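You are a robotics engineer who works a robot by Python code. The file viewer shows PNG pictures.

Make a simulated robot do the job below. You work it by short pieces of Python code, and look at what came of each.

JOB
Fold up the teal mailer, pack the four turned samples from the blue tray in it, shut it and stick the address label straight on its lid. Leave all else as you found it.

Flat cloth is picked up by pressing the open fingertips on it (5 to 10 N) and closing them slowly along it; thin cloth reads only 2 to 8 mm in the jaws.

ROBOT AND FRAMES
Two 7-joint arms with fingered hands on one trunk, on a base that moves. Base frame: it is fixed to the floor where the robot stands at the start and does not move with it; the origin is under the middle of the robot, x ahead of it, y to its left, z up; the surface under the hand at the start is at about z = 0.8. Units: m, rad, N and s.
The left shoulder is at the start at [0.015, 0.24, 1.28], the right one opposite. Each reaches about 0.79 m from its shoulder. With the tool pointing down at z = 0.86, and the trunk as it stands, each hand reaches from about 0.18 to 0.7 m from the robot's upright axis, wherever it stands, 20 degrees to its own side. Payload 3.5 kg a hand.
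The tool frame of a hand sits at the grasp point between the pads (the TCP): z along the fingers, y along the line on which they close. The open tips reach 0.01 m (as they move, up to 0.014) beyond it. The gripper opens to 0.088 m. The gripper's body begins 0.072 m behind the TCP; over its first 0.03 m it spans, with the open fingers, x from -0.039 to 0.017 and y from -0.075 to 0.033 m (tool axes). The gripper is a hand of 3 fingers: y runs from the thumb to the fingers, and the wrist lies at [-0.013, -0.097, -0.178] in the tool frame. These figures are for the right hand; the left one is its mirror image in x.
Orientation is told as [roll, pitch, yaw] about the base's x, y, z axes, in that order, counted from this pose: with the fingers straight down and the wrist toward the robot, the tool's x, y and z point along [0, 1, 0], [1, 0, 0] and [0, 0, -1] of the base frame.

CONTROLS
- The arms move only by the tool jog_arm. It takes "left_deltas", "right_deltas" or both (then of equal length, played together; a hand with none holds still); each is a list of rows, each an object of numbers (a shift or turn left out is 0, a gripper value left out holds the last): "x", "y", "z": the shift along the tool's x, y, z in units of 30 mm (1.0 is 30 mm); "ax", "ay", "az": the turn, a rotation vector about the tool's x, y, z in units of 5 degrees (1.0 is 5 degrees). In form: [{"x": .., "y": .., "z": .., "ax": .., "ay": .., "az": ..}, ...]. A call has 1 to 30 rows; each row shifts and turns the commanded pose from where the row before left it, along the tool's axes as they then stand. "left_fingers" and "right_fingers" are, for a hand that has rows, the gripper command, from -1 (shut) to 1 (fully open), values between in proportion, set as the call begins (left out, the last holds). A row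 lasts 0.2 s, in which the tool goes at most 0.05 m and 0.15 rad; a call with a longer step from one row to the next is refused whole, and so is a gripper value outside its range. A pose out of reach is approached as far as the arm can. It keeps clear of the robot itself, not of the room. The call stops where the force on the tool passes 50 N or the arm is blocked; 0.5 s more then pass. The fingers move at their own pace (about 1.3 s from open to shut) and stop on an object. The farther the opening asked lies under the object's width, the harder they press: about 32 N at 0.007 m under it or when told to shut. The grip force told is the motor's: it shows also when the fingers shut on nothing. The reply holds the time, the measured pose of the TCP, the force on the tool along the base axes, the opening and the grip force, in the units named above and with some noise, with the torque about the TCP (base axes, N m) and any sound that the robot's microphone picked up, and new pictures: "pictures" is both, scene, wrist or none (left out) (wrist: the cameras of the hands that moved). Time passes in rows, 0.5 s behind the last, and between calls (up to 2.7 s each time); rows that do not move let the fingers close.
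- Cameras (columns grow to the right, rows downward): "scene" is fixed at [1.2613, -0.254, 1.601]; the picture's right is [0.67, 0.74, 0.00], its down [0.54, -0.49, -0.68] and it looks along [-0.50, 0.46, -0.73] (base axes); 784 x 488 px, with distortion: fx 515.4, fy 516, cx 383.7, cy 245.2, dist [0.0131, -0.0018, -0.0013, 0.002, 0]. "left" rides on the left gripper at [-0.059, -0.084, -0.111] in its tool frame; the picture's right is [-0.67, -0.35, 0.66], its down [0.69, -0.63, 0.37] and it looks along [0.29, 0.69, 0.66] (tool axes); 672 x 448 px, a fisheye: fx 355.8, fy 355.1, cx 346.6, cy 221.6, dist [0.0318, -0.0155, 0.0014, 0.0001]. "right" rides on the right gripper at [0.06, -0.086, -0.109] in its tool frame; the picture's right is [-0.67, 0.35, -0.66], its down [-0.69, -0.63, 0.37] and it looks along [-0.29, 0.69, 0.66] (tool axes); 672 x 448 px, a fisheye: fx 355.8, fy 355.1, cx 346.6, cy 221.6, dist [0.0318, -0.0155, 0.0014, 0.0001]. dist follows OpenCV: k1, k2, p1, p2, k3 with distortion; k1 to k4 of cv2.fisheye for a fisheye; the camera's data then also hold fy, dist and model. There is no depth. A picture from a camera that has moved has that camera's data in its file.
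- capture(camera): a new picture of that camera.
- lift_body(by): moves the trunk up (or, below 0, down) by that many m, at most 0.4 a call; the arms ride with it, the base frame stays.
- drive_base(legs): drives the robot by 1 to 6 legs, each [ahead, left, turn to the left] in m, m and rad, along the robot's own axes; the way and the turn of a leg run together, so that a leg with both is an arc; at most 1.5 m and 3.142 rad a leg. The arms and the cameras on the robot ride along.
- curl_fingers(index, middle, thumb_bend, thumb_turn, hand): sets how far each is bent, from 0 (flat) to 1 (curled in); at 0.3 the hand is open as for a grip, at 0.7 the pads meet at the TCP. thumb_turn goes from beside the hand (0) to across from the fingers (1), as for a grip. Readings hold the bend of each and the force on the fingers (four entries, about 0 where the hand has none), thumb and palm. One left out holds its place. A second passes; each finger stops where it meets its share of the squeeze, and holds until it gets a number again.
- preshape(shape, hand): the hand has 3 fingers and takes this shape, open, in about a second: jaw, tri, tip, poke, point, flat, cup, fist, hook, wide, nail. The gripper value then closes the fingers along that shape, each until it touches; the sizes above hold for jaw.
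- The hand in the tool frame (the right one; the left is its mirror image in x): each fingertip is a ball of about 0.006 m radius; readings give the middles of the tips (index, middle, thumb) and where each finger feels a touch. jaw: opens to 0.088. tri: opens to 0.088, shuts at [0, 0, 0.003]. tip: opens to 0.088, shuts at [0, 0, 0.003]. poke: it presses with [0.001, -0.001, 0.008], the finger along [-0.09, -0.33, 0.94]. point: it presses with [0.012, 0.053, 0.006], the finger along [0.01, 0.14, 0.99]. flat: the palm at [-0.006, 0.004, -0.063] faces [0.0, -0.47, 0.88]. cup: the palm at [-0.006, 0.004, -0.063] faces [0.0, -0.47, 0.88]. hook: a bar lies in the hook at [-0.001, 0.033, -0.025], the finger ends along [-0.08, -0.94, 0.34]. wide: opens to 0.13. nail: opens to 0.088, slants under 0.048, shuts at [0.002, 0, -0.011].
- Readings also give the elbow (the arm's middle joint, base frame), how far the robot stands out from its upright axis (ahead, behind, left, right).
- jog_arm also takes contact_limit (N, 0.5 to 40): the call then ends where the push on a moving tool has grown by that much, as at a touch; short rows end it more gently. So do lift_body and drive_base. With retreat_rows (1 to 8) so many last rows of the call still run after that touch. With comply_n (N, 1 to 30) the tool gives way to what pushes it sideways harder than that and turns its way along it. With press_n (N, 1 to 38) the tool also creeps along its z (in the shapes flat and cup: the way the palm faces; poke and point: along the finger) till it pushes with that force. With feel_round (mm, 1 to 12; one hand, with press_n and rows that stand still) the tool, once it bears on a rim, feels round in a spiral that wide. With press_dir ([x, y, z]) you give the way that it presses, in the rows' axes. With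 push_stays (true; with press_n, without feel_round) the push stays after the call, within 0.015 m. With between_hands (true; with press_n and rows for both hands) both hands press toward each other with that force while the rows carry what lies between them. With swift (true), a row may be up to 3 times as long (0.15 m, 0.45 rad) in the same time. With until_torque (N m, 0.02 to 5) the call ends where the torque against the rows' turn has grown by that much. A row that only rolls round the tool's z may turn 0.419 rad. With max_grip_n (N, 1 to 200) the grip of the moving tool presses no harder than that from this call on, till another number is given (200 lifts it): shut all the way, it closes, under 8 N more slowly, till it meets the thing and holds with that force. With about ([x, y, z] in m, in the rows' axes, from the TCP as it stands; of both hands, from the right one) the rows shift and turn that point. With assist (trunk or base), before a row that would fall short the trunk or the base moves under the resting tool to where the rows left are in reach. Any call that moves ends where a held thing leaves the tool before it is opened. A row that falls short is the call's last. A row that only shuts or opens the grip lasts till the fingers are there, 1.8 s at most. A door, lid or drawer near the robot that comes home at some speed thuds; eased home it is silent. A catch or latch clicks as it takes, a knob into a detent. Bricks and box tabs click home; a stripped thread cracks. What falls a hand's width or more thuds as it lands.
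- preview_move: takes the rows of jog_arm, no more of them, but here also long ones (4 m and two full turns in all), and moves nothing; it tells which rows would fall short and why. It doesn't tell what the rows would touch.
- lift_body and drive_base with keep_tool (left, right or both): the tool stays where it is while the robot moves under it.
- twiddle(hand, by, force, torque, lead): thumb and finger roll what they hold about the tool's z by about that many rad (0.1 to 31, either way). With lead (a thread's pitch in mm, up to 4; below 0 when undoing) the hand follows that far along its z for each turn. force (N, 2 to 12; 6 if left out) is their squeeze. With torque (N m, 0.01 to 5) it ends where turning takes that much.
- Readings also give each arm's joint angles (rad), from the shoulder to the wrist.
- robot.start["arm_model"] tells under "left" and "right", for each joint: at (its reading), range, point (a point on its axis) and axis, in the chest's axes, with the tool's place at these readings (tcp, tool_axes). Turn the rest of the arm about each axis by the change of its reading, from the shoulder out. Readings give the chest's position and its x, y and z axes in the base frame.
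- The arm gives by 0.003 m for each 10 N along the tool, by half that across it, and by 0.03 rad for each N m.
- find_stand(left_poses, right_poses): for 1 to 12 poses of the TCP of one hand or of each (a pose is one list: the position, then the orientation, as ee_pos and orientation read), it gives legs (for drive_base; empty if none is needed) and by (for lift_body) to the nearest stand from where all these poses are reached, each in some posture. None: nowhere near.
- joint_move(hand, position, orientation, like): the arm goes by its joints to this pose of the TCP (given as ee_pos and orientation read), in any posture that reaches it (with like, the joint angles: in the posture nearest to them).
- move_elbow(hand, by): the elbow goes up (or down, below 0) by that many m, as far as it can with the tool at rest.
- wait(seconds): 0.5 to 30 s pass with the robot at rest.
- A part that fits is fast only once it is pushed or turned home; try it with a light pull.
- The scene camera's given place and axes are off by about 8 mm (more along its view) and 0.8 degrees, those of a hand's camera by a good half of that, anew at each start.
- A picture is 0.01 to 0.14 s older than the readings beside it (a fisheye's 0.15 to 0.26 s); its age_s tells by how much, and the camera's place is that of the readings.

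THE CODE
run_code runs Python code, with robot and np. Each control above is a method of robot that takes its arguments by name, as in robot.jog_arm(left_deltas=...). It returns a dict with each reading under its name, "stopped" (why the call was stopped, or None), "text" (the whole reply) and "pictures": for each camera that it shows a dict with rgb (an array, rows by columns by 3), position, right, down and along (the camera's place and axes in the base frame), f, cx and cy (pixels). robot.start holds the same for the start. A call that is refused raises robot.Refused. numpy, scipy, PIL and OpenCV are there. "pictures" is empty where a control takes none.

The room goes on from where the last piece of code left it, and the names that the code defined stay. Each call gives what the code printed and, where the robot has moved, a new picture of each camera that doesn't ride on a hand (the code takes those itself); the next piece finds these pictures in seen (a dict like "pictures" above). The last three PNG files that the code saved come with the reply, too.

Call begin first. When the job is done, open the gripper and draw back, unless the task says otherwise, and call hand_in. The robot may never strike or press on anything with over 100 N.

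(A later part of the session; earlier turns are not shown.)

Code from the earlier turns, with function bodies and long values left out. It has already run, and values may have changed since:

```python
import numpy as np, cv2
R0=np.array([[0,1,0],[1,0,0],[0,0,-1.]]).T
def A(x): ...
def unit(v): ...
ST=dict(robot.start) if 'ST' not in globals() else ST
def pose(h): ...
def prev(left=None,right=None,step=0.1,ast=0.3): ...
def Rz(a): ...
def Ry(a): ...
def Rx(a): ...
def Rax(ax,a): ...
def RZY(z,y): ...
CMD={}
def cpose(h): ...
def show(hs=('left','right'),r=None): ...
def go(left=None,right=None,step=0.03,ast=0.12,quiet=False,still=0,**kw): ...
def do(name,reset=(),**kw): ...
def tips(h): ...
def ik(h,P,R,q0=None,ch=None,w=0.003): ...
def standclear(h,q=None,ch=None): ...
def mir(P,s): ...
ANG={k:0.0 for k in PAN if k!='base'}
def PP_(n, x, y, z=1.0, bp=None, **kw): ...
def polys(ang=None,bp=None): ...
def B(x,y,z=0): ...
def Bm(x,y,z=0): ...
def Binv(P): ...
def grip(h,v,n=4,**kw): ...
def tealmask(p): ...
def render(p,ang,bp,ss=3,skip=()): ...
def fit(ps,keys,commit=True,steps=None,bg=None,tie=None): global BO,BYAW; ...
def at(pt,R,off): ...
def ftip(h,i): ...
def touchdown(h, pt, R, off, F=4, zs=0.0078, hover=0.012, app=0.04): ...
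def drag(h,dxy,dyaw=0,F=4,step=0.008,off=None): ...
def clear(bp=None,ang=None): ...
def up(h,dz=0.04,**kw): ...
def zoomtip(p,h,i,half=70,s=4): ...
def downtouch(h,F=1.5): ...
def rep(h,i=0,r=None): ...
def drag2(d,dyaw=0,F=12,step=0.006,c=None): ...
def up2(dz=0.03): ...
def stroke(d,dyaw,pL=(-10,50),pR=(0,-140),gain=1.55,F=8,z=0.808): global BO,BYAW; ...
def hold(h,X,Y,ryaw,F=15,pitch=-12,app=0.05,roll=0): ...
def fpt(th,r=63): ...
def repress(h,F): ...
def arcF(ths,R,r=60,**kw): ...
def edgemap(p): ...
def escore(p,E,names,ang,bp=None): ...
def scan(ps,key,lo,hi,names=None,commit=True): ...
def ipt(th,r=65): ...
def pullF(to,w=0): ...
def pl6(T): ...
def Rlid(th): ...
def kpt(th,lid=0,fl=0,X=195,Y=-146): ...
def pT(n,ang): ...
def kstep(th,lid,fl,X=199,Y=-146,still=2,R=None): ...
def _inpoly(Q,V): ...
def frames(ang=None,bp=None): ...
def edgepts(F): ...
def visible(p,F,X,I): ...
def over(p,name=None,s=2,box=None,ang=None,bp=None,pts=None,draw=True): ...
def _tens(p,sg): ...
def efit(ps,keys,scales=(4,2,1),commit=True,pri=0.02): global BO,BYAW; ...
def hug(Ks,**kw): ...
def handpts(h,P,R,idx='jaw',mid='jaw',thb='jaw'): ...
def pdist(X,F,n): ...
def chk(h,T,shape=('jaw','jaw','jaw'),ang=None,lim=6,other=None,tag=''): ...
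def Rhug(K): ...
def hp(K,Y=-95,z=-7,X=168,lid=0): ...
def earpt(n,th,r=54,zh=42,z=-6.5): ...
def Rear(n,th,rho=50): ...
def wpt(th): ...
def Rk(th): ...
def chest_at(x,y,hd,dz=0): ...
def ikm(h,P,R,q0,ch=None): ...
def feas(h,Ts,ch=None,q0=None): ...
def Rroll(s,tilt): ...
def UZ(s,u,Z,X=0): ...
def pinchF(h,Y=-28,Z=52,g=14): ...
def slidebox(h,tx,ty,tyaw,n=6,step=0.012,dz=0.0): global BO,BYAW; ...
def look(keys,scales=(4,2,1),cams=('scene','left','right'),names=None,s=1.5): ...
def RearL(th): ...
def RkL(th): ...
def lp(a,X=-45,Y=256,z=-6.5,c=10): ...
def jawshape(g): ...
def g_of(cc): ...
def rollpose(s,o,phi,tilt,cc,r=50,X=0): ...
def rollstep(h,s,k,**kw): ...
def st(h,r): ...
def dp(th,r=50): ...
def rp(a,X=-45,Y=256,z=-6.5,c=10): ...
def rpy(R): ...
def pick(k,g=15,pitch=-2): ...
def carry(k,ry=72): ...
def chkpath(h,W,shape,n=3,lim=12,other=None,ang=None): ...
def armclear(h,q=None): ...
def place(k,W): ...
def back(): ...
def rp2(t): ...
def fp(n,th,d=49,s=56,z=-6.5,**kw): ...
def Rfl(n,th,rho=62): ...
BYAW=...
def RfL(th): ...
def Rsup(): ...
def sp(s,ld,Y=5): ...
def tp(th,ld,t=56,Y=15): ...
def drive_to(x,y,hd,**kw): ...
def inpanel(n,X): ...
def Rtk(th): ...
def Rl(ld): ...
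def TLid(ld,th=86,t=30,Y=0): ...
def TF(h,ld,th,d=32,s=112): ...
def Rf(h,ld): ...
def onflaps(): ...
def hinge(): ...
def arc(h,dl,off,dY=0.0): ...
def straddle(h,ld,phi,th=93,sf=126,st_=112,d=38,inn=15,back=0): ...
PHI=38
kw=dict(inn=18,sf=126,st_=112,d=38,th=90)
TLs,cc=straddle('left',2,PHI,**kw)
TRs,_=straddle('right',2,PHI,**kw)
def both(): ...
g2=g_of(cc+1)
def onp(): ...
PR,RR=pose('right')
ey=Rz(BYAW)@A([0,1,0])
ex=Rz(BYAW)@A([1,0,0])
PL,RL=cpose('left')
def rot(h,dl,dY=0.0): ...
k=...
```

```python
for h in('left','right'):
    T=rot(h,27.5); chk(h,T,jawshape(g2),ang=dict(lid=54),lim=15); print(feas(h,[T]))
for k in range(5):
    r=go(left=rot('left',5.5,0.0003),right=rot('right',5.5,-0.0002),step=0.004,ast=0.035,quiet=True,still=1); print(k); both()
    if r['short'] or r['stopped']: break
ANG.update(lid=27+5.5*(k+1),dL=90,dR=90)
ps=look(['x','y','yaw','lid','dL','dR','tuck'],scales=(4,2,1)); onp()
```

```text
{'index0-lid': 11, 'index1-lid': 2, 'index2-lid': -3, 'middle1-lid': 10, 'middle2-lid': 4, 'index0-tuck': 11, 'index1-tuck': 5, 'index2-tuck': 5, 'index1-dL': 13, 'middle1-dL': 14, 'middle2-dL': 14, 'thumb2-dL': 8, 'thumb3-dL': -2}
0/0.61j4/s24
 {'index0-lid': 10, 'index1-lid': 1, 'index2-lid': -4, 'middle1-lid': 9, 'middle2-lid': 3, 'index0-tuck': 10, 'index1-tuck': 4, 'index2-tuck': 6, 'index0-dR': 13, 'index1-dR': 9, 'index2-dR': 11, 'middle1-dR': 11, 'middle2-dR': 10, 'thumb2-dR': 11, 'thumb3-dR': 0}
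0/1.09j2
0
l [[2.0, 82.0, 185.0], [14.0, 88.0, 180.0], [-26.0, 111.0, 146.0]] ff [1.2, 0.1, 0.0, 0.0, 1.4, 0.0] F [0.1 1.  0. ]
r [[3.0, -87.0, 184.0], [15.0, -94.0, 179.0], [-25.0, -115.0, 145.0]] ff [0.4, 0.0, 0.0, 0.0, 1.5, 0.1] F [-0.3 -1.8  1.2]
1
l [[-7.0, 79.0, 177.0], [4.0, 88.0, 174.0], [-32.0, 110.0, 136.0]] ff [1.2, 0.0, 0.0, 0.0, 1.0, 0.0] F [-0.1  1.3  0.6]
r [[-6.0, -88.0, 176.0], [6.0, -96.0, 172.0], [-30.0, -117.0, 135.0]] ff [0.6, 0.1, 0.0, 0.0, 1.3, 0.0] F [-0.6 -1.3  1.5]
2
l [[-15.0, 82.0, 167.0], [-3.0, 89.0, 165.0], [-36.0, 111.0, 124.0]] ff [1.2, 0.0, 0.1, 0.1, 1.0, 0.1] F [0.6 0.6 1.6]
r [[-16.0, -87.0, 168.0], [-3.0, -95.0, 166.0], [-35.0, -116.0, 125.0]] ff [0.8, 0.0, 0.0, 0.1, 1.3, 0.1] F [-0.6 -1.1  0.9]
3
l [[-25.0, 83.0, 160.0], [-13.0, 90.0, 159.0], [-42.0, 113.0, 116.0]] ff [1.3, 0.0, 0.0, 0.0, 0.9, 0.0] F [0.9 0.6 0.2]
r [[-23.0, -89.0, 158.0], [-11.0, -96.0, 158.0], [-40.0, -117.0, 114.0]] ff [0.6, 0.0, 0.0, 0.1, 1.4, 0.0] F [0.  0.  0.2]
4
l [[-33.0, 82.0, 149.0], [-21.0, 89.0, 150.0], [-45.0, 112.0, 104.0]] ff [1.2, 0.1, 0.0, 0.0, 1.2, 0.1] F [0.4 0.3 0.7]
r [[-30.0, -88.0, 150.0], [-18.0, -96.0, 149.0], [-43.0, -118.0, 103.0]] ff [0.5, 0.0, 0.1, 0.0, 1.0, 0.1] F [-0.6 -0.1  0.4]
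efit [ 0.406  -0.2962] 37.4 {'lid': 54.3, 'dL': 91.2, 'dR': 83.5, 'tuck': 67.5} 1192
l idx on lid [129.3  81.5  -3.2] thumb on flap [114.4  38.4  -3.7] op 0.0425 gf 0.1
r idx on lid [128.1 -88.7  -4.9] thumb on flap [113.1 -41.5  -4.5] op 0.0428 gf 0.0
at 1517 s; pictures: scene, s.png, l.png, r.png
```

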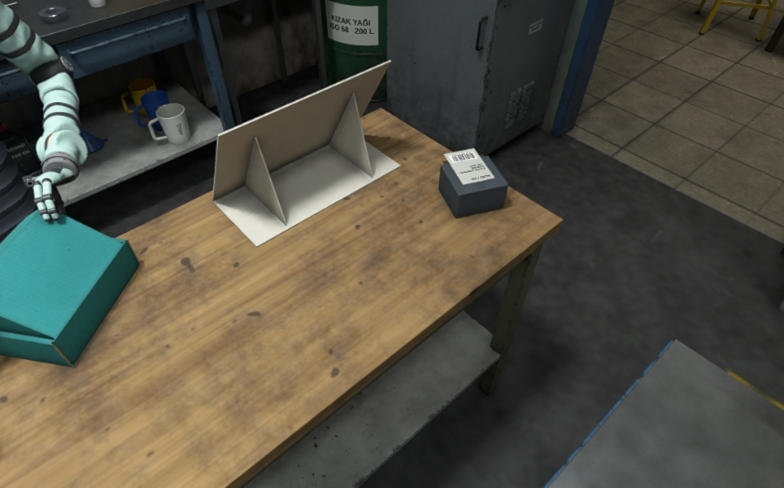

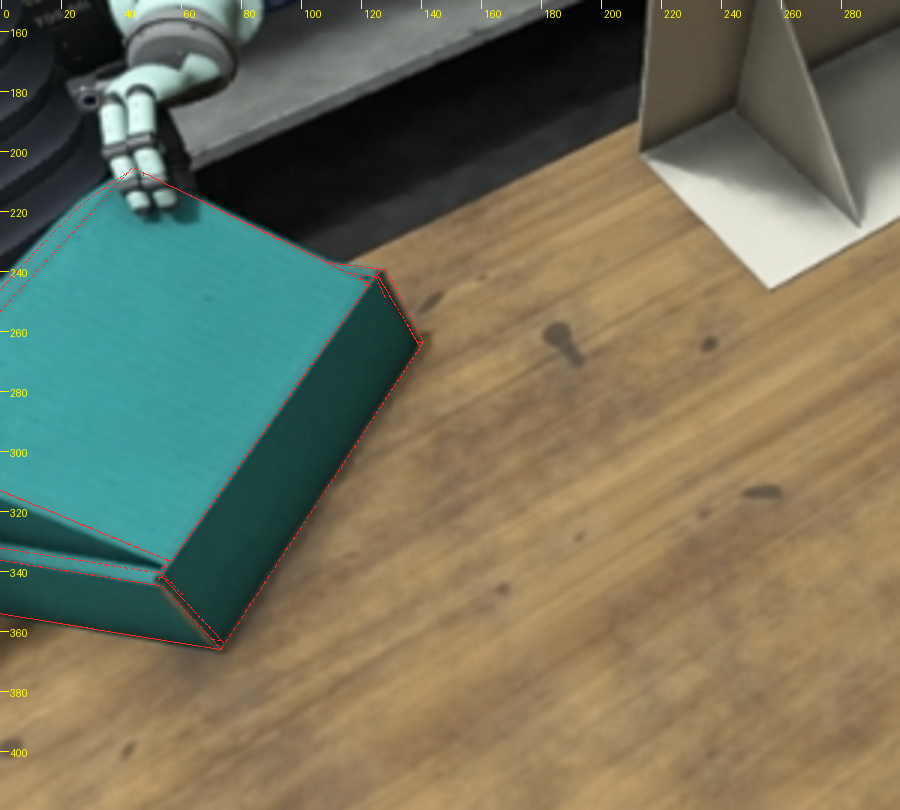

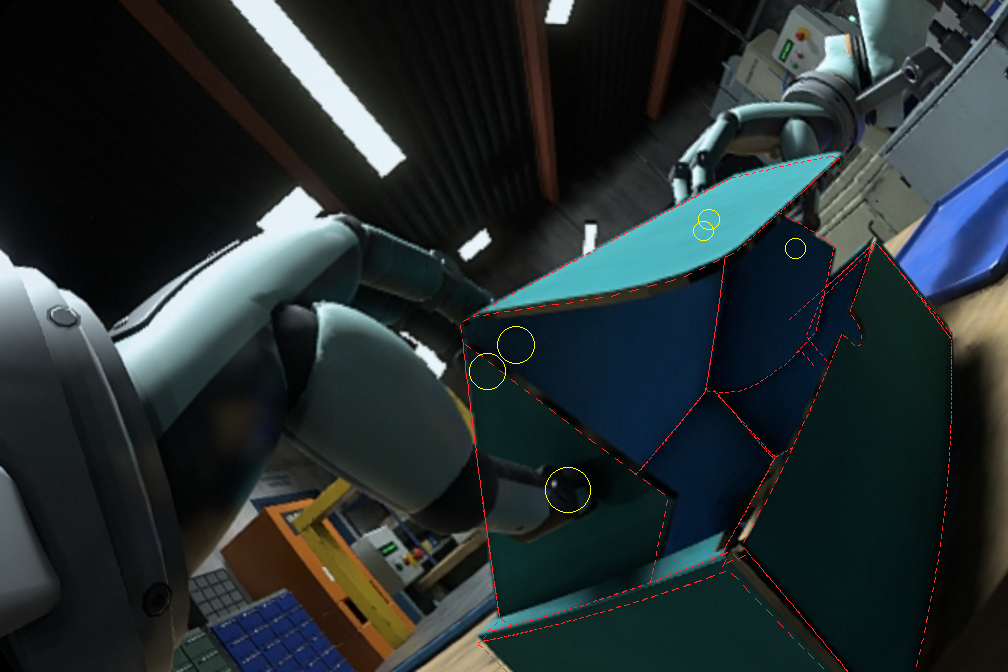

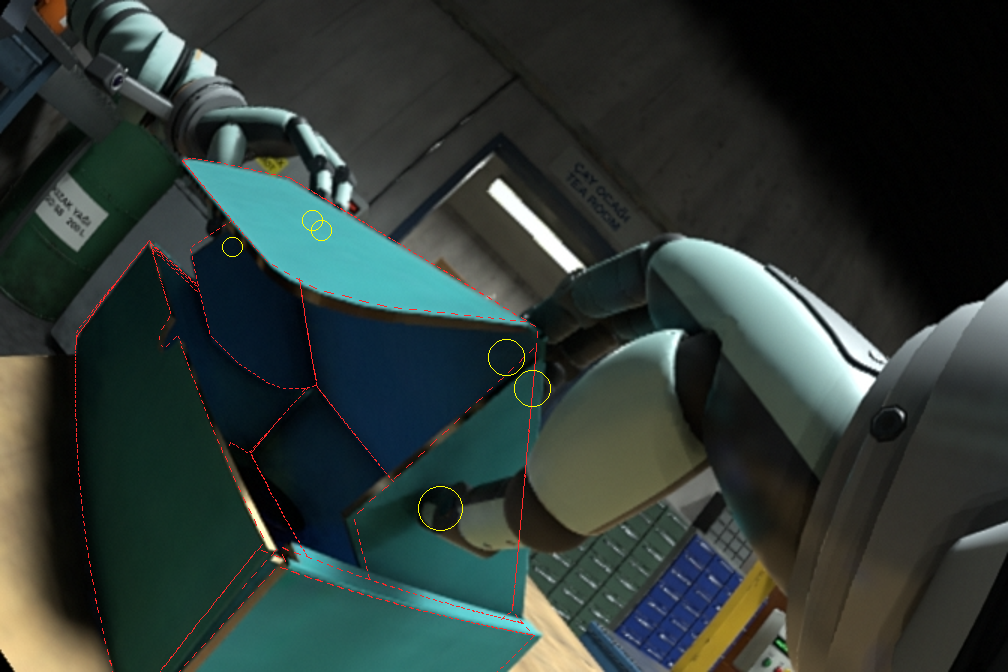

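```python
ey=Rz(BYAW)@A([0,1,0]); ex=Rz(BYAW)@A([1,0,0])
def backstop(gap,Z=32,tilt=25):
    R=Rz(BYAW-90+3)@Rx(-tilt)@R0
    return (Bm(77.5+1.2+6.3+gap,0,Z)-R@A([-0.0025,0,0.002]),R)
T=backstop(0); print(T[0],(Binv(T[0]+A([[-5,49,2],[9,50,3],[0,-50,1]])/1000@T[1].T)*1000).round(1))
for l in (30,54,88): chk('left',T,('jaw',)*3,ang=dict(lid=l),lim=15,tag=l)
PL,RL=cpose('left')
WL=[(PL+0.05*ey+[0,0,0.012],RL),(PL+0.07*ey+0.04*ex+[0,0,0.05],Rz(BYAW-50)@Ry(-15)@Rx(-30)@R0),(Bm(120,60,150),T[1]),backstop(15,Z=60),backstop(8)]
chkpath('left',WL,jawshape(0.3),lim=12); print(feas('left',WL))
def tuckhold(ld,th,t=52,sf=112,yaw=0,roll=0,Y=0):
    Pf=PP_('lid',150.5+sf,Y,-6.3,lid=ld); Pt=PP_('tuck',301+t,Y,-6.8,lid=ld,tuck=th)
    y=unit(Pf-Pt); cc=np.linalg.norm(Pf-Pt)*1000; z=np.cross(ey,y); z=z if z@ex>0 or z[2]<-0.9 else -z
    R=Rax(y,roll)@RZY(z,y); return ((Pf+Pt)/2-R@A([0,0,0.003]),R),cc
for l,th in((50,67),(52,90),(55,104),(68,104)):
    T,cc=tuckhold(l,th); print(l,th,round(cc),np.degrees(rpy(T[1])).round(),feas('right',[T]),end=' '); chk('right',T,jawshape(g_of(cc)),ang=dict(lid=l,tuck=th),lim=8,other=(backstop(0),('jaw',)*3))
```

```text
[ 0.4759 -0.2426  0.8328] [[ 85.3 -49.1  33.1]
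 [ 97.6 -49.4  26.2]
 [ 85.1  50.1  31.8]]
30 {'index0-K': 13, 'index1-K': 6, 'index2-K': 2, 'middle2-K': 14, 'thumb2-K': 7, 'thumb3-K': 1, 'thumb2-lid': 15}
54 {'index0-K': 13, 'index1-K': 6, 'index2-K': 2, 'middle2-K': 14, 'thumb2-K': 7, 'thumb3-K': 1, 'thumb2-lid': 15}
88 {'index0-K': 13, 'index1-K': 6, 'index2-K': 2, 'middle2-K': 14, 'thumb2-K': 7, 'thumb3-K': 1, 'thumb2-lid': 15}
{'index2-lid': (8, 0), 'index2-dL': (12, 0), 'index2-K': (9, 4), 'thumb3-K': (9, 4)}
0/0.51j4/s22 0/0.48j4/s18 0/0.55j4/s5 23/0.17j4/s10 28/0.16j4/s11
50 67 84 [ 0. -0. 37.] 0/0.42j4  {'index2-lid': 1, 'middle2-lid': 0, 'thumb3-tuck': 2}
52 90 75 [ -0. -16.  37.] 0/0.39j4  {'index2-lid': 0, 'middle2-lid': 0, 'thumb3-tuck': 1}
55 104 68 [  0. -28.  37.] 0/0.42j4  {'index2-lid': 0, 'middle2-lid': 0, 'thumb3-tuck': 1}
68 104 68 [ -0. -41.  37.] 0/0.55j4  {'thumb3-F': 2, 'index2-lid': 0, 'middle2-lid': 0, 'thumb3-tuck': 1}
at 1517 s; pictures: none, as the robot has not moved
```

```python
TRk=[tuckhold(l,th)[0] for l,th in((45,60),(52,90),(55,104),(68,104))]
for tilt in (25,18):
  for stand in [(-0.033,-0.412,19,-0.08),(-0.05,-0.36,10,-0.04),(-0.05,-0.33,5,-0.04),(-0.05,-0.30,0,-0.04),(-0.05,-0.30,-8,-0.04),(-0.07,-0.30,0,-0.08)]:
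    ch=chest_at(*stand)
    print(tilt,stand,'L',feas('left',[backstop(15,Z=100,tilt=tilt),backstop(0,tilt=tilt)],ch),'| R',feas('right',TRk,ch))
for l in (35,54): chk('left',backstop(0,tilt=18),('jaw',)*3,ang=dict(lid=l),lim=15,tag=l)
```

```text
25 (-0.033, -0.412, 19, -0.08) L 1/0.48j4/s9 1/0.26j4/s10 | R 0/0.43j4 0/0.21j4 0/0.20j4 0/0.28j4
25 (-0.05, -0.36, 10, -0.04) L 1/0.65j2/s9 0/0.45j4/s10 | R 0/0.53j4 0/0.33j4 0/0.33j4 0/0.43j4
25 (-0.05, -0.33, 5, -0.04) L 0/0.80j2/s8 0/0.69j2/s9 | R 0/0.54j4 0/0.34j4 0/0.35j4 0/0.44j4
25 (-0.05, -0.3, 0, -0.04) L 0/0.91j2/s7 0/0.80j2/s7 | R 0/0.20j3 0/0.37j4 0/0.37j4 0/0.47j4
25 (-0.05, -0.3, -8, -0.04) L 0/1.02j2/s6 0/0.92j2/s6 | R 17/0.02j5 30/0.02j5 24/0.02j5 0/0.18j5
25 (-0.07, -0.3, 0, -0.08) L 0/0.88j2/s7 0/0.79j2/s7 | R 0/0.02j3 0/0.37j4 0/0.35j4 0/0.41j4
18 (-0.033, -0.412, 19, -0.08) L 0/0.70j2/s11 0/0.61j2/s11 | R 0/0.43j4 0/0.21j4 0/0.20j4 0/0.28j4
18 (-0.05, -0.36, 10, -0.04) L 0/0.74j2/s10 0/0.65j2/s11 | R 0/0.53j4 0/0.33j4 0/0.33j4 0/0.43j4
18 (-0.05, -0.33, 5, -0.04) L 0/0.86j2/s9 0/0.76j2/s10 | R 0/0.54j4 0/0.34j4 0/0.35j4 0/0.44j4
18 (-0.05, -0.3, 0, -0.04) L 0/0.93j2/s8 0/0.83j2/s8 | R 0/0.20j3 0/0.37j4 0/0.37j4 0/0.47j4
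18 (-0.05, -0.3, -8, -0.04) L 0/1.12j4/s7 0/1.02j2/s7 | R 17/0.02j5 30/0.02j5 24/0.02j5 0/0.18j5
18 (-0.07, -0.3, 0, -0.08) L 0/0.89j2/s8 0/0.81j2/s8 | R 0/0.02j3 0/0.37j4 0/0.35j4 0/0.41j4
35 {'index0-K': 9, 'index1-K': 5, 'index2-K': 2, 'middle2-K': 14, 'thumb1-K': 11, 'thumb2-K': 5, 'thumb3-K': 1, 'index0-lid': 11, 'index1-lid': 11, 'thumb1-lid': 11, 'thumb2-lid': 10}
54 {'index0-K': 9, 'index1-K': 5, 'index2-K': 2, 'middle2-K': 14, 'thumb1-K': 11, 'thumb2-K': 5, 'thumb3-K': 1, 'index0-lid': 11, 'index1-lid': 11, 'thumb1-lid': 11, 'thumb2-lid': 10}
at 1517 s; pictures: none, as the robot has not moved
```

```python
PL,RL=cpose('left'); PR,RR=cpose('right')
nrm=-frames()['lid'][0][:,2]; print(nrm)
r=go(left=(PL+0.011*ey,RL),right=(PR-0.008*ey,RR),step=0.004,quiet=True); both()
r=go(left=(PL+0.014*ey+0.03*nrm,RL),right=(PR-0.011*ey+0.03*nrm,RR),step=0.005,quiet=True); both()
r=go(left=(PL+0.07*ey+0.04*nrm,RL),right=(PR-0.07*ey+0.04*nrm,RR),step=0.012,quiet=True); both()
ANG.update(lid=45,dL=87,dR=87)
ps=look(['x','y','yaw','lid','tuck'],scales=(4,2,1))
```

```text
[0.4412 0.3368 0.8318]
l [[-30.0, 95.0, 147.0], [-18.0, 100.0, 149.0], [-41.0, 122.0, 103.0]] ff [0.9, 0.2, 0.0, 0.0, 0.0, 0.1] F [ 1.2 -1.1  0.6]
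r [[-30.0, -96.0, 148.0], [-18.0, -104.0, 149.0], [-43.0, -125.0, 103.0]] ff [1.0, 0.0, 0.0, 0.0, 0.0, 0.0] F [0.6 0.5 1. ]
l [[-13.0, 97.0, 173.0], [-2.0, 103.0, 174.0], [-25.0, 126.0, 127.0]] ff [0.0, 0.1, 0.0, 0.0, 0.1, 0.0] F [-0.3  0.1  0.1]
r [[-14.0, -99.0, 174.0], [-2.0, -107.0, 174.0], [-27.0, -128.0, 128.0]] ff [0.0, 0.0, 0.0, 0.1, 0.0, 0.0] F [0.7 0.3 0.1]
l [[-8.0, 153.0, 184.0], [4.0, 160.0, 185.0], [-19.0, 183.0, 139.0]] ff [0.0, 0.1, 0.1, 0.0, 0.0, 0.0] F [ 0.7 -0.  -0.8]
r [[-7.0, -158.0, 184.0], [5.0, -166.0, 184.0], [-20.0, -187.0, 138.0]] ff [0.0, 0.1, 0.0, 0.0, 0.1, 0.1] F [ 0.4  0.4 -0.8]
efit [ 0.4092 -0.2973] 37.6 {'lid': 44.6, 'tuck': 67.2} 1494
at 1522 s; pictures: scene, s.png, l.png, r.png
```

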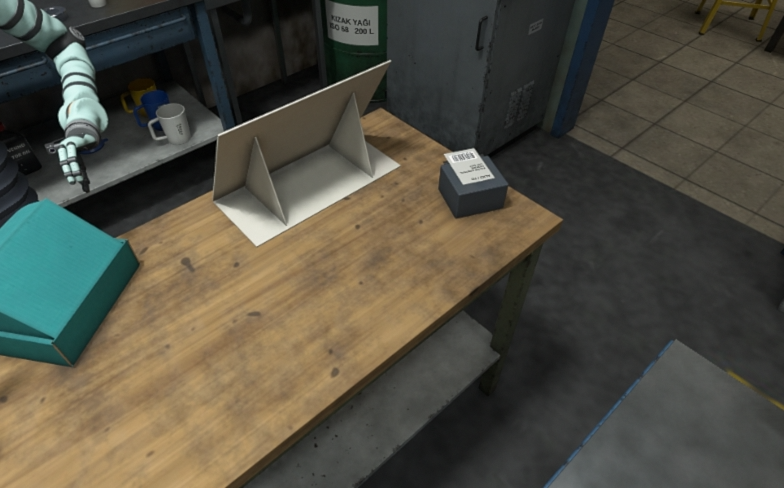

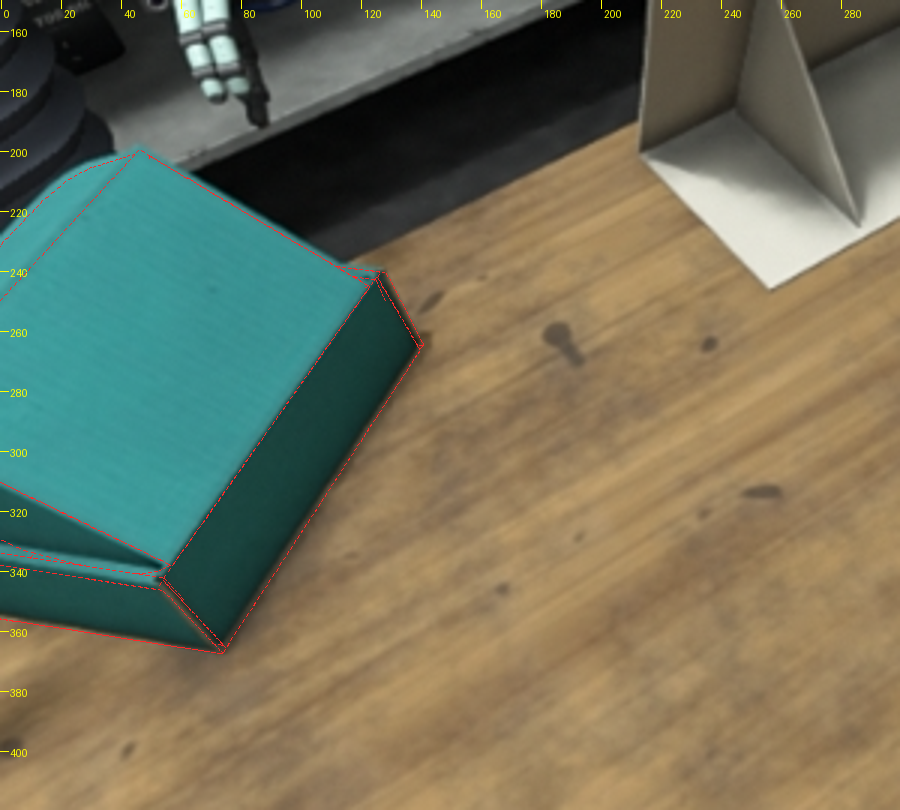

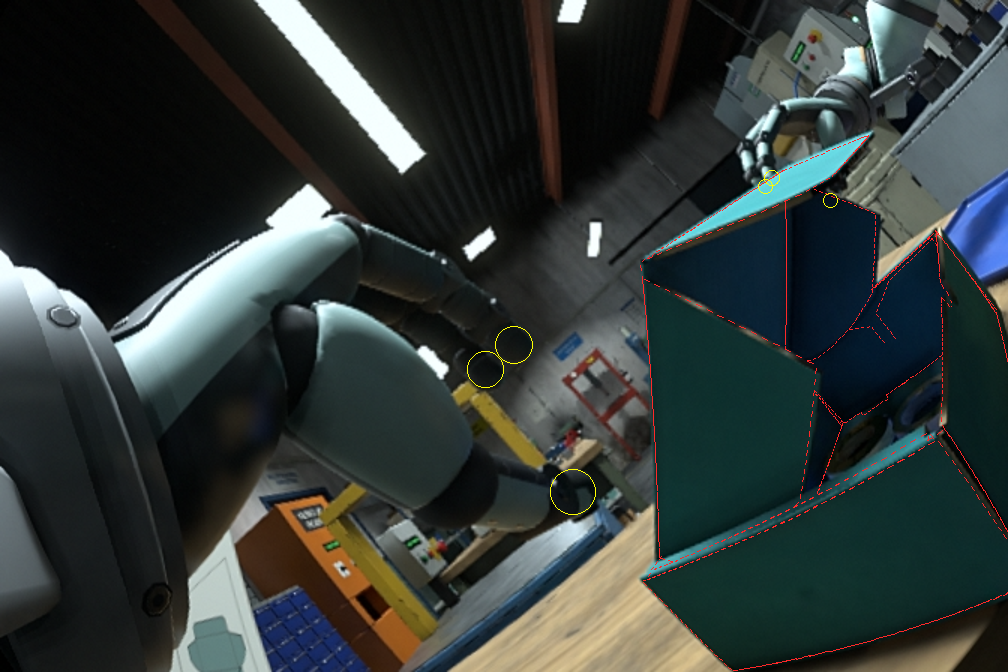

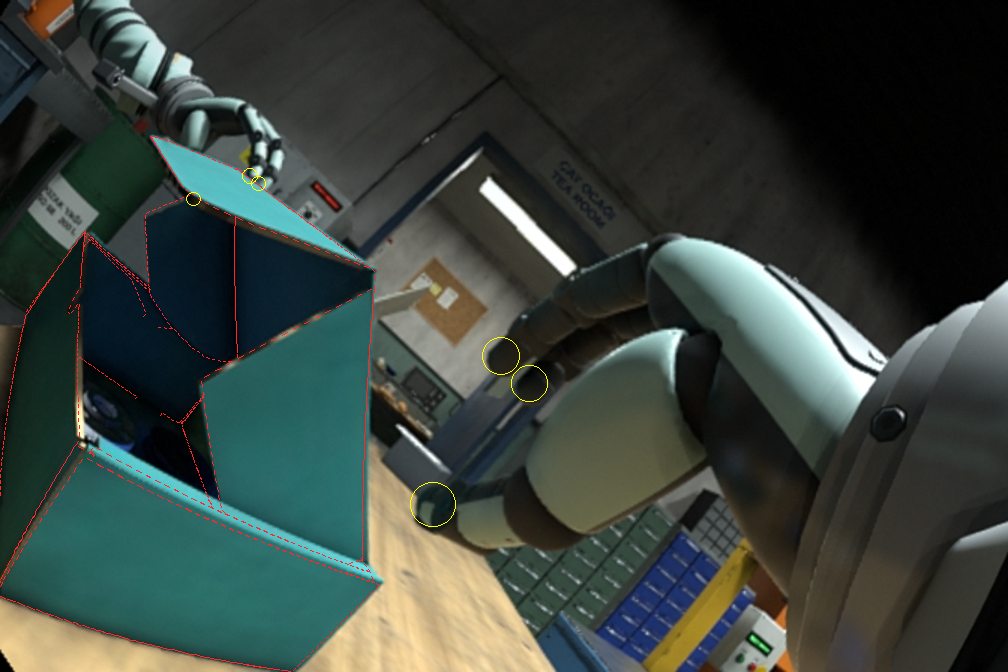

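```python
ey=Rz(BYAW)@A([0,1,0]); ex=Rz(BYAW)@A([1,0,0])
TL0=(Bm(70,150,215),Rz(BYAW-65)@Rx(-18)@R0); TR0=(Bm(-55,-130,225),Rz(BYAW+5)@Rx(15)@R0)
PR,RR=cpose('right')
WL=[TL0]; WR=[(PR+[0,0,0.05],Rz(BYAW+15)@Ry(-25)@Rx(35)@R0),TR0]
wl=chkpath('left',WL,jawshape(0),lim=20); wr=chkpath('right',WR,jawshape(0),lim=20)
print(feas('left',WL),'|',feas('right',WR)); ch=chest_at(-0.055,-0.36,10,-0.03); print(feas('left',WL,ch),'|',feas('right',WR[1:],ch))
if min([v[0] for v in list(wl.values())+list(wr.values())]+[99])>=10:
    r=go(left=WL,right=WR,step=0.02); assert not r['short'] and not r['stopped']; print(standclear('left'))
    r=drive_to(-0.055,-0.36,10,keep_tool='both'); r=do('lift_body',by=-0.03,keep_tool='both'); show(); print(standclear('left'),ST['chest position'])
```

```text
{}
{}
0/0.79j4/s14 | 0/0.94j4 0/0.35j3
0/0.63j4/s14 | 0/0.11j3
left p [0.3744, -0.1359, 1.0144] o [-17.8   0.  -27.4] F [-1.0, -1.2, -0.2] T [-0.01, -0.01, -0.03] op 0.0419 gf 0.1 ff [0.0, 0.0, 0.1, 0.0, 0.0, 0.0] elb [0.0813, 0.0857, 1.2908]
right p [0.4454, -0.436, 1.023] o [14.8 -0.2 42.5] F [-0.4, -0.7, -0.5] T [0.0, 0.01, -0.01] op 0.0429 gf 0.0 ff [0.0, 0.0, 0.0, 0.1, 0.1, 0.0] elb [0.3347, -0.6929, 1.4309]
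0.143
[-0.0587, -0.3606, 0.177] None
left p [0.3732, -0.1352, 1.0141] o [-17.9   0.3 -27.6] F [1.1, -0.1, 0.1] T [0.01, -0.01, 0.02] op 0.0419 gf 0.0 ff [0.0, 0.1, 0.0, 0.0, 0.0, 0.0] elb [0.1132, 0.1286, 1.306]
right p [0.4452, -0.4359, 1.0228] o [15.1 -0.1 42.6] F [-1.0, -0.2, 0.1] T [0.05, 0.03, 0.0] op 0.0429 gf 0.0 ff [0.0, 0.0, 0.0, 0.0, 0.1, 0.0] elb [0.2747, -0.6946, 1.3948]
0.141 [-0.0653, -0.3627, 1.2367]
at 1530 s; pictures: scene
```

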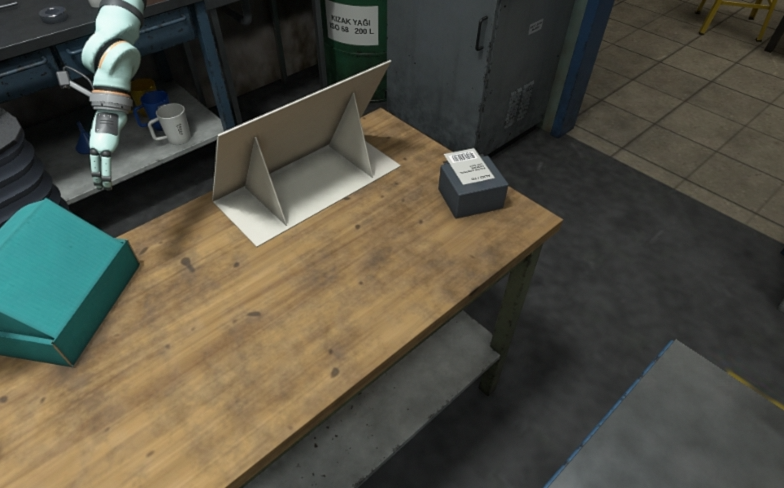

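```python
CC=70; g3=g_of(CC)
r=go(left=cpose('left'),right=cpose('right'),left_fingers=1.0,right_fingers=g3,still=6,quiet=True); print(ST['left_fingertips'],ST['right_fingertips'])
def th2(ld,th,gap=0,t=52,cc=CC,Y=0,roll=0):
    Pt=PP_('tuck',301+t,Y,-6.8,lid=ld,tuck=th); R_,t_=frames(dict(lid=ld))['lid']; L=(Pt-t_)@R_*1000
    dn=L[2]+6.3+gap; sf=L[0]-np.sqrt(cc**2-dn**2); Pf=PP_('lid',sf,Y,-6.3-gap,lid=ld)
    y=unit(Pf-Pt); ey=Rz(BYAW)@A([0,1,0]); z=np.cross(ey,y); z=z if z[2]<0 else -z
    R=Rax(y,roll)@RZY(z,y); return ((Pf+Pt)/2-R@A([0,0,0.003]),R)
seq=[(45,55,14),(45,67,6),(48,80,3),(50,92,1),(52,104,0),(59,104,0),(66,104,0)]
for l,th,gp in seq:
    T=th2(l,th,gp); print(l,th,np.degrees(rpy(T[1])).round(),end=' '); chk('right',T,jawshape(g3),ang=dict(lid=l,tuck=max(th,67)),lim=8)
print(feas('right',[th2(*s) for s in seq]))
T=th2(*seq[0]); WR=[(T[0]+[0,0,0.05]-0.03*ey,T[1]),(T[0]+[0,0,0.02],T[1]),T]
chkpath('right',WR,jawshape(g3),lim=12); prev(right=WR+[th2(*s) for s in seq[1:]])
WL=[(Bm(125,40,170),backstop(0,tilt=20)[1]),backstop(20,Z=80,tilt=20),backstop(8,tilt=20)]
wl=chkpath('left',WL,('jaw',)*3,lim=15); print(feas('left',WL))
r=go(left=WL,step=0.02); assert not r['short'] and not r['stopped']; print(standclear('left'))
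ps=look(['x','y','yaw','lid','tuck'],scales=(2,1)); print((Binv(tips('left'))*1000).round(1))
```

```text
[[-0.0046, 0.049, 0.0028], [0.0091, 0.0504, 0.0039], [0.0, -0.0501, 0.0014]] [[0.0054, 0.035, 0.0028], [-0.0097, 0.035, 0.0033], [0.0006, -0.0367, 0.0027]]
45 55 [ -0. -15.  38.]  {}
45 67 [  0. -13.  38.]  {'index2-lid': 6, 'middle2-lid': 6, 'thumb3-tuck': 1}
48 80 [ -0. -19.  38.]  {'index2-lid': 3, 'middle2-lid': 3, 'thumb3-tuck': 1}
50 92 [  0. -22.  38.]  {'index2-lid': 1, 'middle2-lid': 1, 'thumb3-tuck': 1}
52 104 [  0. -22.  38.]  {'index2-lid': 0, 'middle2-lid': 0, 'thumb3-tuck': 1}
59 104 [ -0. -29.  38.]  {'index2-lid': 0, 'middle2-lid': 0, 'thumb3-tuck': 1}
66 104 [  0. -36.  38.]  {'thumb3-F': 4, 'index2-lid': 0, 'middle2-lid': 0, 'thumb3-tuck': 1}
0/0.26j4 0/0.29j4 0/0.29j4 0/0.32j4 0/0.37j4 0/0.39j4 0/0.44j4
{'thumb3-tuck': (11, 2)}
every row is in reach
right fingertips at the last pose, as now bent (base frame): [[0.388, -0.307, 0.922], [0.396, -0.318, 0.922], [0.346, -0.346, 0.88]]
{'index2-K': (10, 2), 'thumb3-K': (9, 2), 'index1-K': (13, 2), 'thumb2-K': (14, 2)}
0/0.56j5/s8 0/0.64j4/s9 0/0.47j4/s10
left p [0.4871, -0.2392, 0.8342] o [-20.2   0.1 -49.2] F [1.0, -0.3, 0.5] T [-0.01, -0.05, -0.01] op 0.0822 gf 0.1 ff [0.0, 0.0, 0.0, 0.0, 0.1, 0.0] elb [0.2184, -0.0699, 1.1159]
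0.099
efit [ 0.4081 -0.2968] 37.1 {'lid': 45.8, 'tuck': 63.3} 1148
[[ 95.4 -50.7  33.1]
 [108.  -51.3  27.3]
 [ 94.   48.5  33. ]]
at 1541 s; pictures: scene, s.png, l.png, r.png
```

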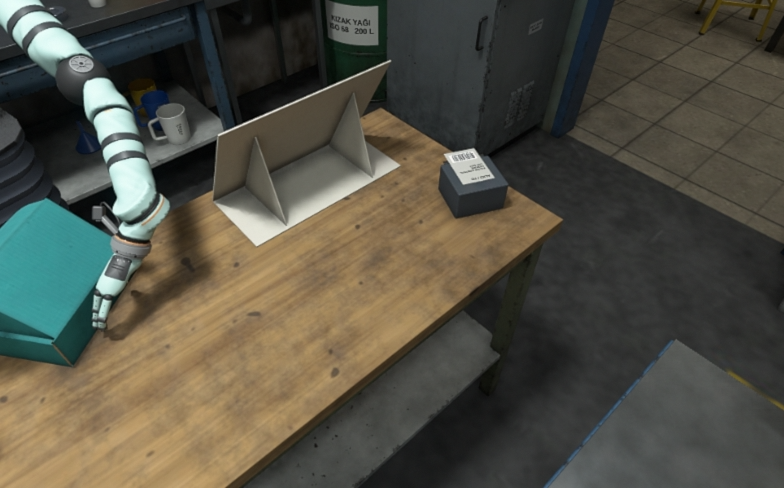

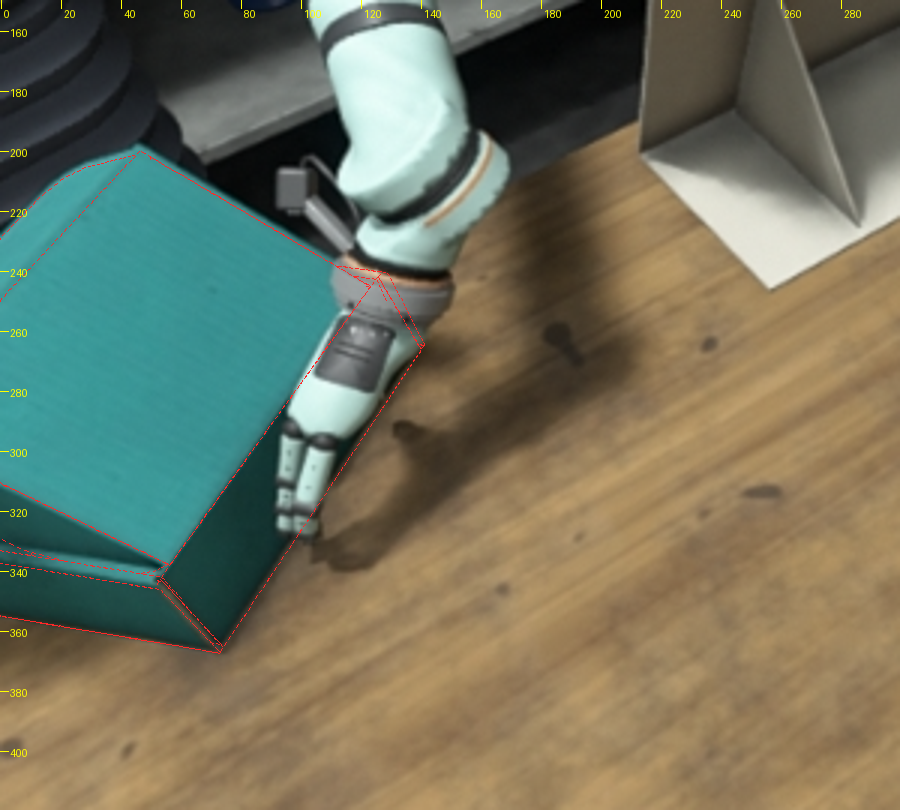

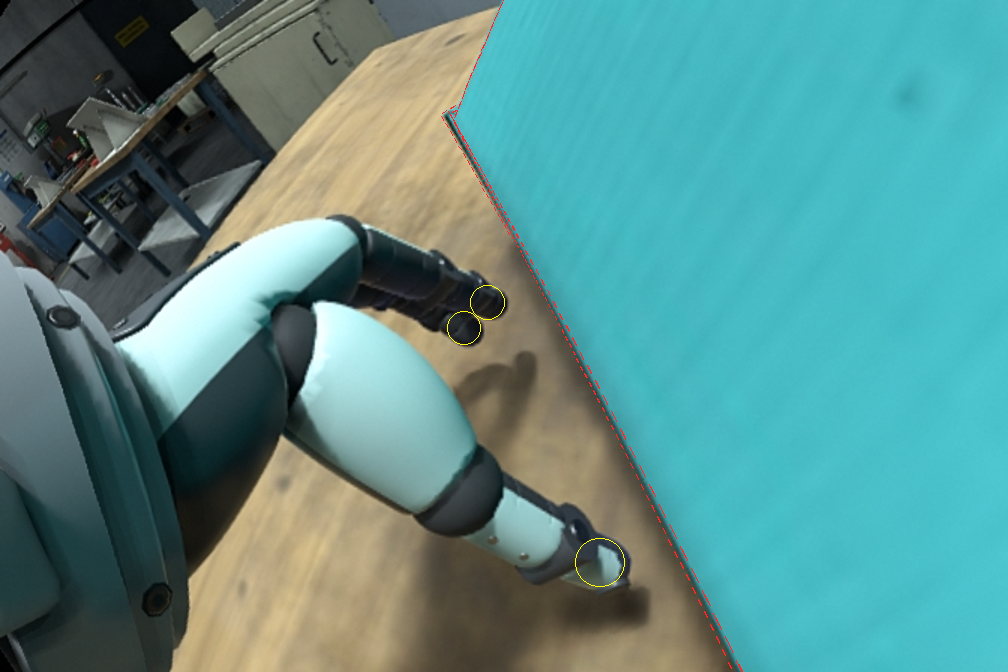

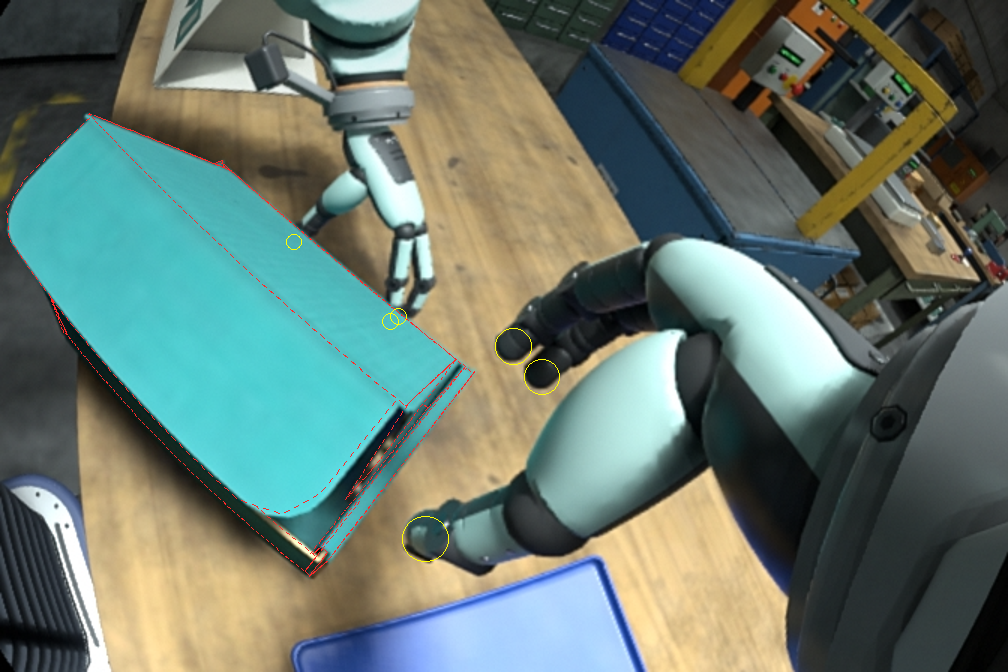

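```python
ey=Rz(BYAW)@A([0,1,0]); ex=Rz(BYAW)@A([1,0,0])
for k in range(6):
    PL,RL=cpose('left'); r=go(left=(PL-(0.005 if k==0 else 0.002)*ex,RL),step=0.003,quiet=True); print((Binv(tips('left'))*1000)[:,0].round(1),ST['left_finger forces'])
    if max(ST['left_finger forces'])>0.4: break
ANG.update(lid=44.8,tuck=67.3)
T=th2(45,55,14); WR=[(T[0]+[0,0,0.05]-0.03*ey,T[1]),(T[0]+[0,0,0.02],T[1]),T]
r=go(right=WR,step=0.015); assert not r['short'] and not r['stopped']
ps=look(['x','y','yaw','lid','tuck','F'],scales=(2,1)); both()
```

```text
[ 90.4 102.9  88.7] [0.1, 0.1, 0.0, 0.0, 0.1, 0.0]
[ 89.2 101.7  87.7] [0.0, 0.1, 0.0, 0.1, 0.0, 0.1]
[86.  98.5 84.3] [0.0, 0.0, 0.0, 0.0, 0.0, 0.0]
[82.3 94.9 82.2] [0.0, 0.0, 0.0, 0.1, 0.4, 0.1]
[82.5 95.  82.3] [0.5, 0.0, 0.0, 0.0, 1.5, 0.0]
right p [0.3638, -0.3277, 0.9866] o [ -0.1 -15.   37.1] F [0.3, 0.5, -0.5] T [0.03, 0.02, 0.01] op 0.0589 gf 0.0 ff [0.0, 0.0, 0.0, 0.0, 0.0, 0.0] elb [0.3208, -0.615, 1.3404]
efit [ 0.4064 -0.2988] 37.5 {'lid': 44.8, 'tuck': 62.7, 'F': 84.4} 667
l [[84.0, -50.0, 32.0], [97.0, -50.0, 26.0], [83.0, 46.0, 32.0]] ff [0.0, 0.0, 0.0, 0.0, 0.5, 0.1] F [0.4 0.4 0.5]
r [[-17.0, 8.0, 193.0], [-17.0, -7.0, 192.0], [-86.0, 4.0, 174.0]] ff [0.0, 0.1, 0.0, 0.0, 0.1, 0.1] F [1.  0.8 0.2]
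at 1550 s; pictures: scene, s.png, l.png, r.png
```

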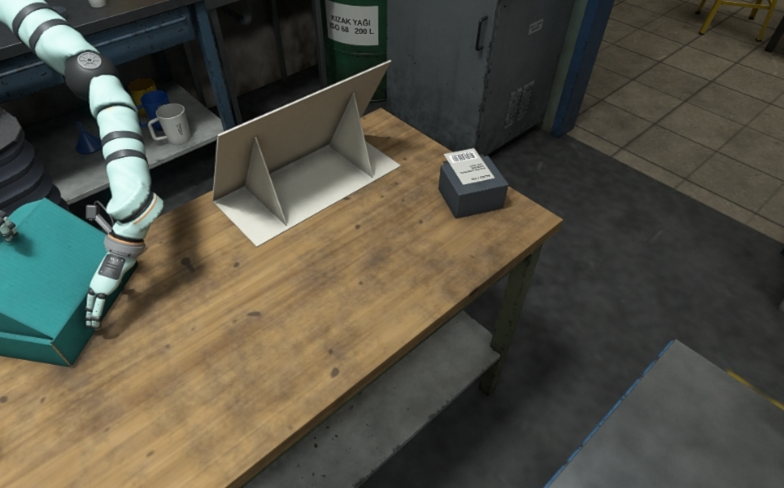

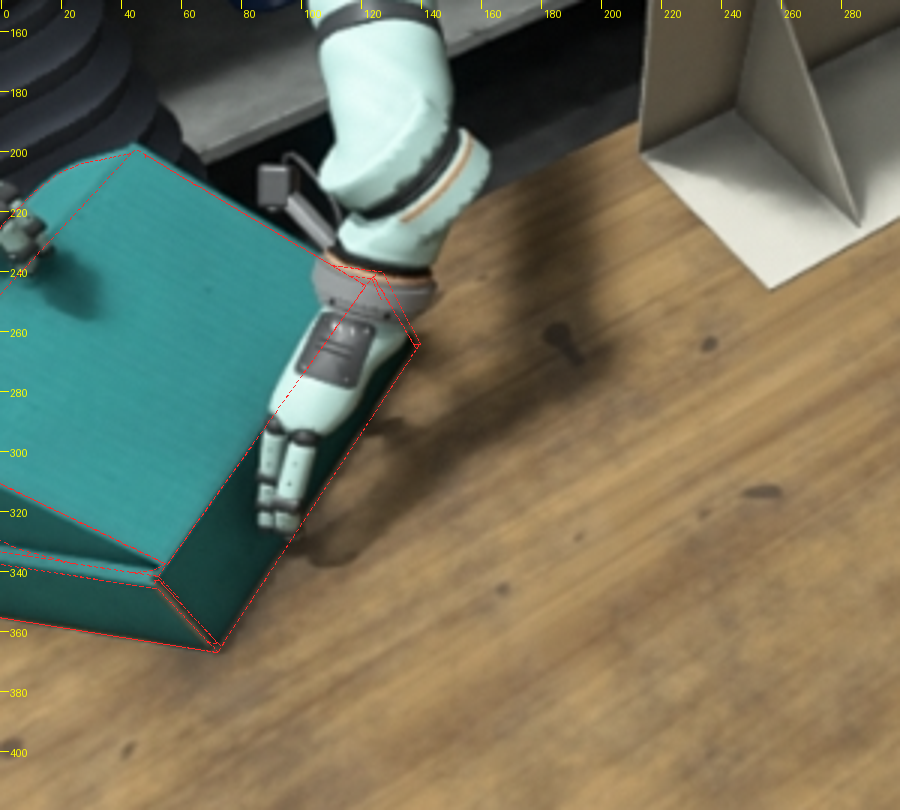

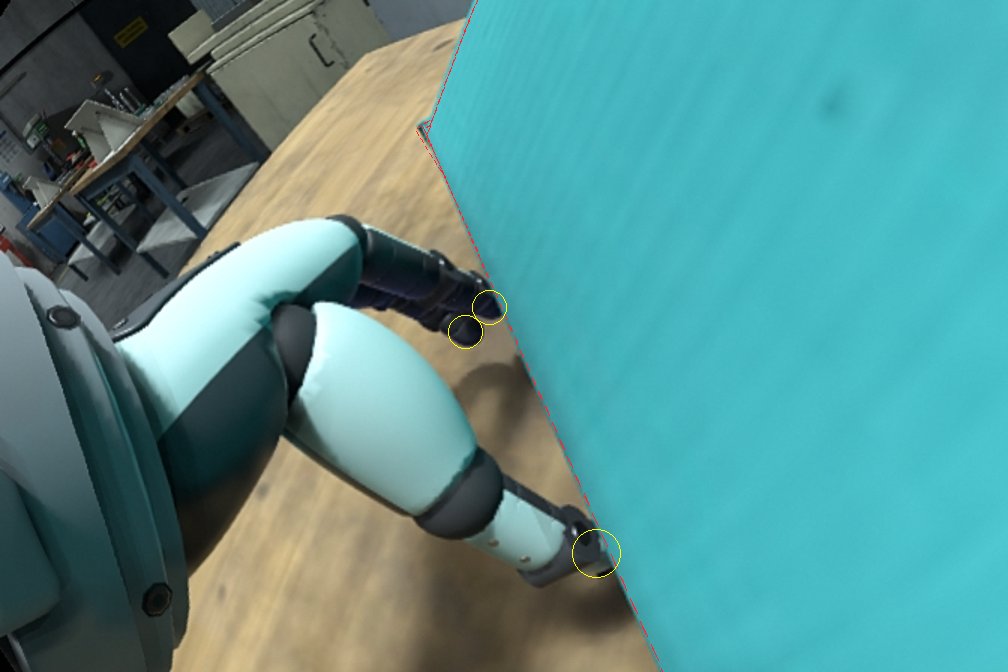

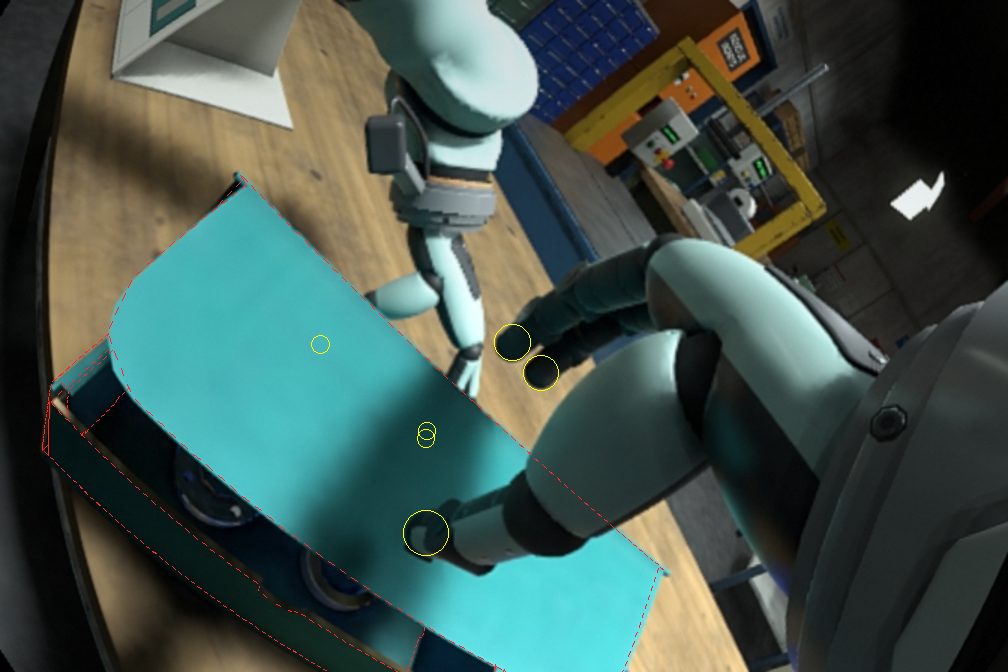

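```python
ANG.update(F=87.4,tuck=67.3)
for l,th,gp in [(45,66,6),(47,74,4),(49,83,2),(51,93,1),(53,103,0)]:
    r=go(right=th2(l,th,gp),step=0.004,ast=0.04,quiet=True,still=1); print(l,th); both()
    if r['short'] or r['stopped']: break
ANG.update(lid=52,tuck=100)
ps=look(['x','y','yaw','lid','tuck'],scales=(4,2,1),cams=('scene','right'))
print('thumb on tuck',inpanel('tuck',tips('right')[2])-[301,0,0],'idx on lid',inpanel('lid',tips('right')[0])-[150.5,0,0])
```

```text
45 66
l [[84.0, -50.0, 32.0], [97.0, -50.0, 26.0], [84.0, 49.0, 32.0]] ff [0.1, 0.0, 0.0, 0.0, 0.1, 0.0] F [-1.   0.3 -0.1]
r [[-16.0, 6.0, 180.0], [-16.0, -9.0, 179.0], [-87.0, 1.0, 164.0]] ff [0.0, 0.0, 0.0, 0.1, 0.8, 0.0] F [-0.8  0.8  0.4]
47 74
l [[84.0, -50.0, 32.0], [97.0, -51.0, 26.0], [84.0, 49.0, 32.0]] ff [0.1, 0.1, 0.0, 0.1, 0.0, 0.0] F [-0.5  0.1  1.2]
r [[-19.0, 7.0, 173.0], [-19.0, -8.0, 173.0], [-87.0, 2.0, 153.0]] ff [0.0, 0.0, 0.1, 0.1, 0.6, 0.0] F [ 0.3 -0.5  0.1]
49 83
l [[84.0, -50.0, 32.0], [97.0, -51.0, 26.0], [84.0, 49.0, 32.0]] ff [0.0, 0.1, 0.0, 0.0, 0.2, 0.0] F [-0.2 -0.1  0.7]
r [[-20.0, 5.0, 164.0], [-19.0, -10.0, 163.0], [-86.0, -1.0, 139.0]] ff [0.0, 0.0, 0.0, 0.0, 1.7, 0.0] F [-1.6 -0.6  1.8]
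51 93
l [[84.0, -50.0, 32.0], [97.0, -51.0, 26.0], [83.0, 49.0, 32.0]] ff [0.1, 0.1, 0.0, 0.1, 0.3, 0.1] F [ 0.5 -0.3 -0.1]
r [[-17.0, 4.0, 155.0], [-17.0, -11.0, 155.0], [-84.0, -1.0, 127.0]] ff [0.1, 0.0, 0.0, 0.0, 2.5, 0.1] F [-1.7  0.6  2. ]
53 103
l [[84.0, -50.0, 32.0], [97.0, -51.0, 26.0], [83.0, 49.0, 32.0]] ff [0.1, 0.1, 0.0, 0.0, 0.1, 0.1] F [-0.9 -0.3 -1. ]
r [[-12.0, 6.0, 143.0], [-12.0, -10.0, 143.0], [-78.0, 1.0, 117.0]] ff [0.0, 0.0, 0.0, 0.0, 3.4, 0.1] F [-3.7  0.9  1.8]
efit [ 0.4054 -0.2999] 37.8 {'lid': 53.3, 'tuck': 98.9} 586
thumb on tuck [51.   1.2 -5.6] idx on lid [109.8   5.9  -7.5]
at 1555 s; pictures: scene, s.png, r.png
```

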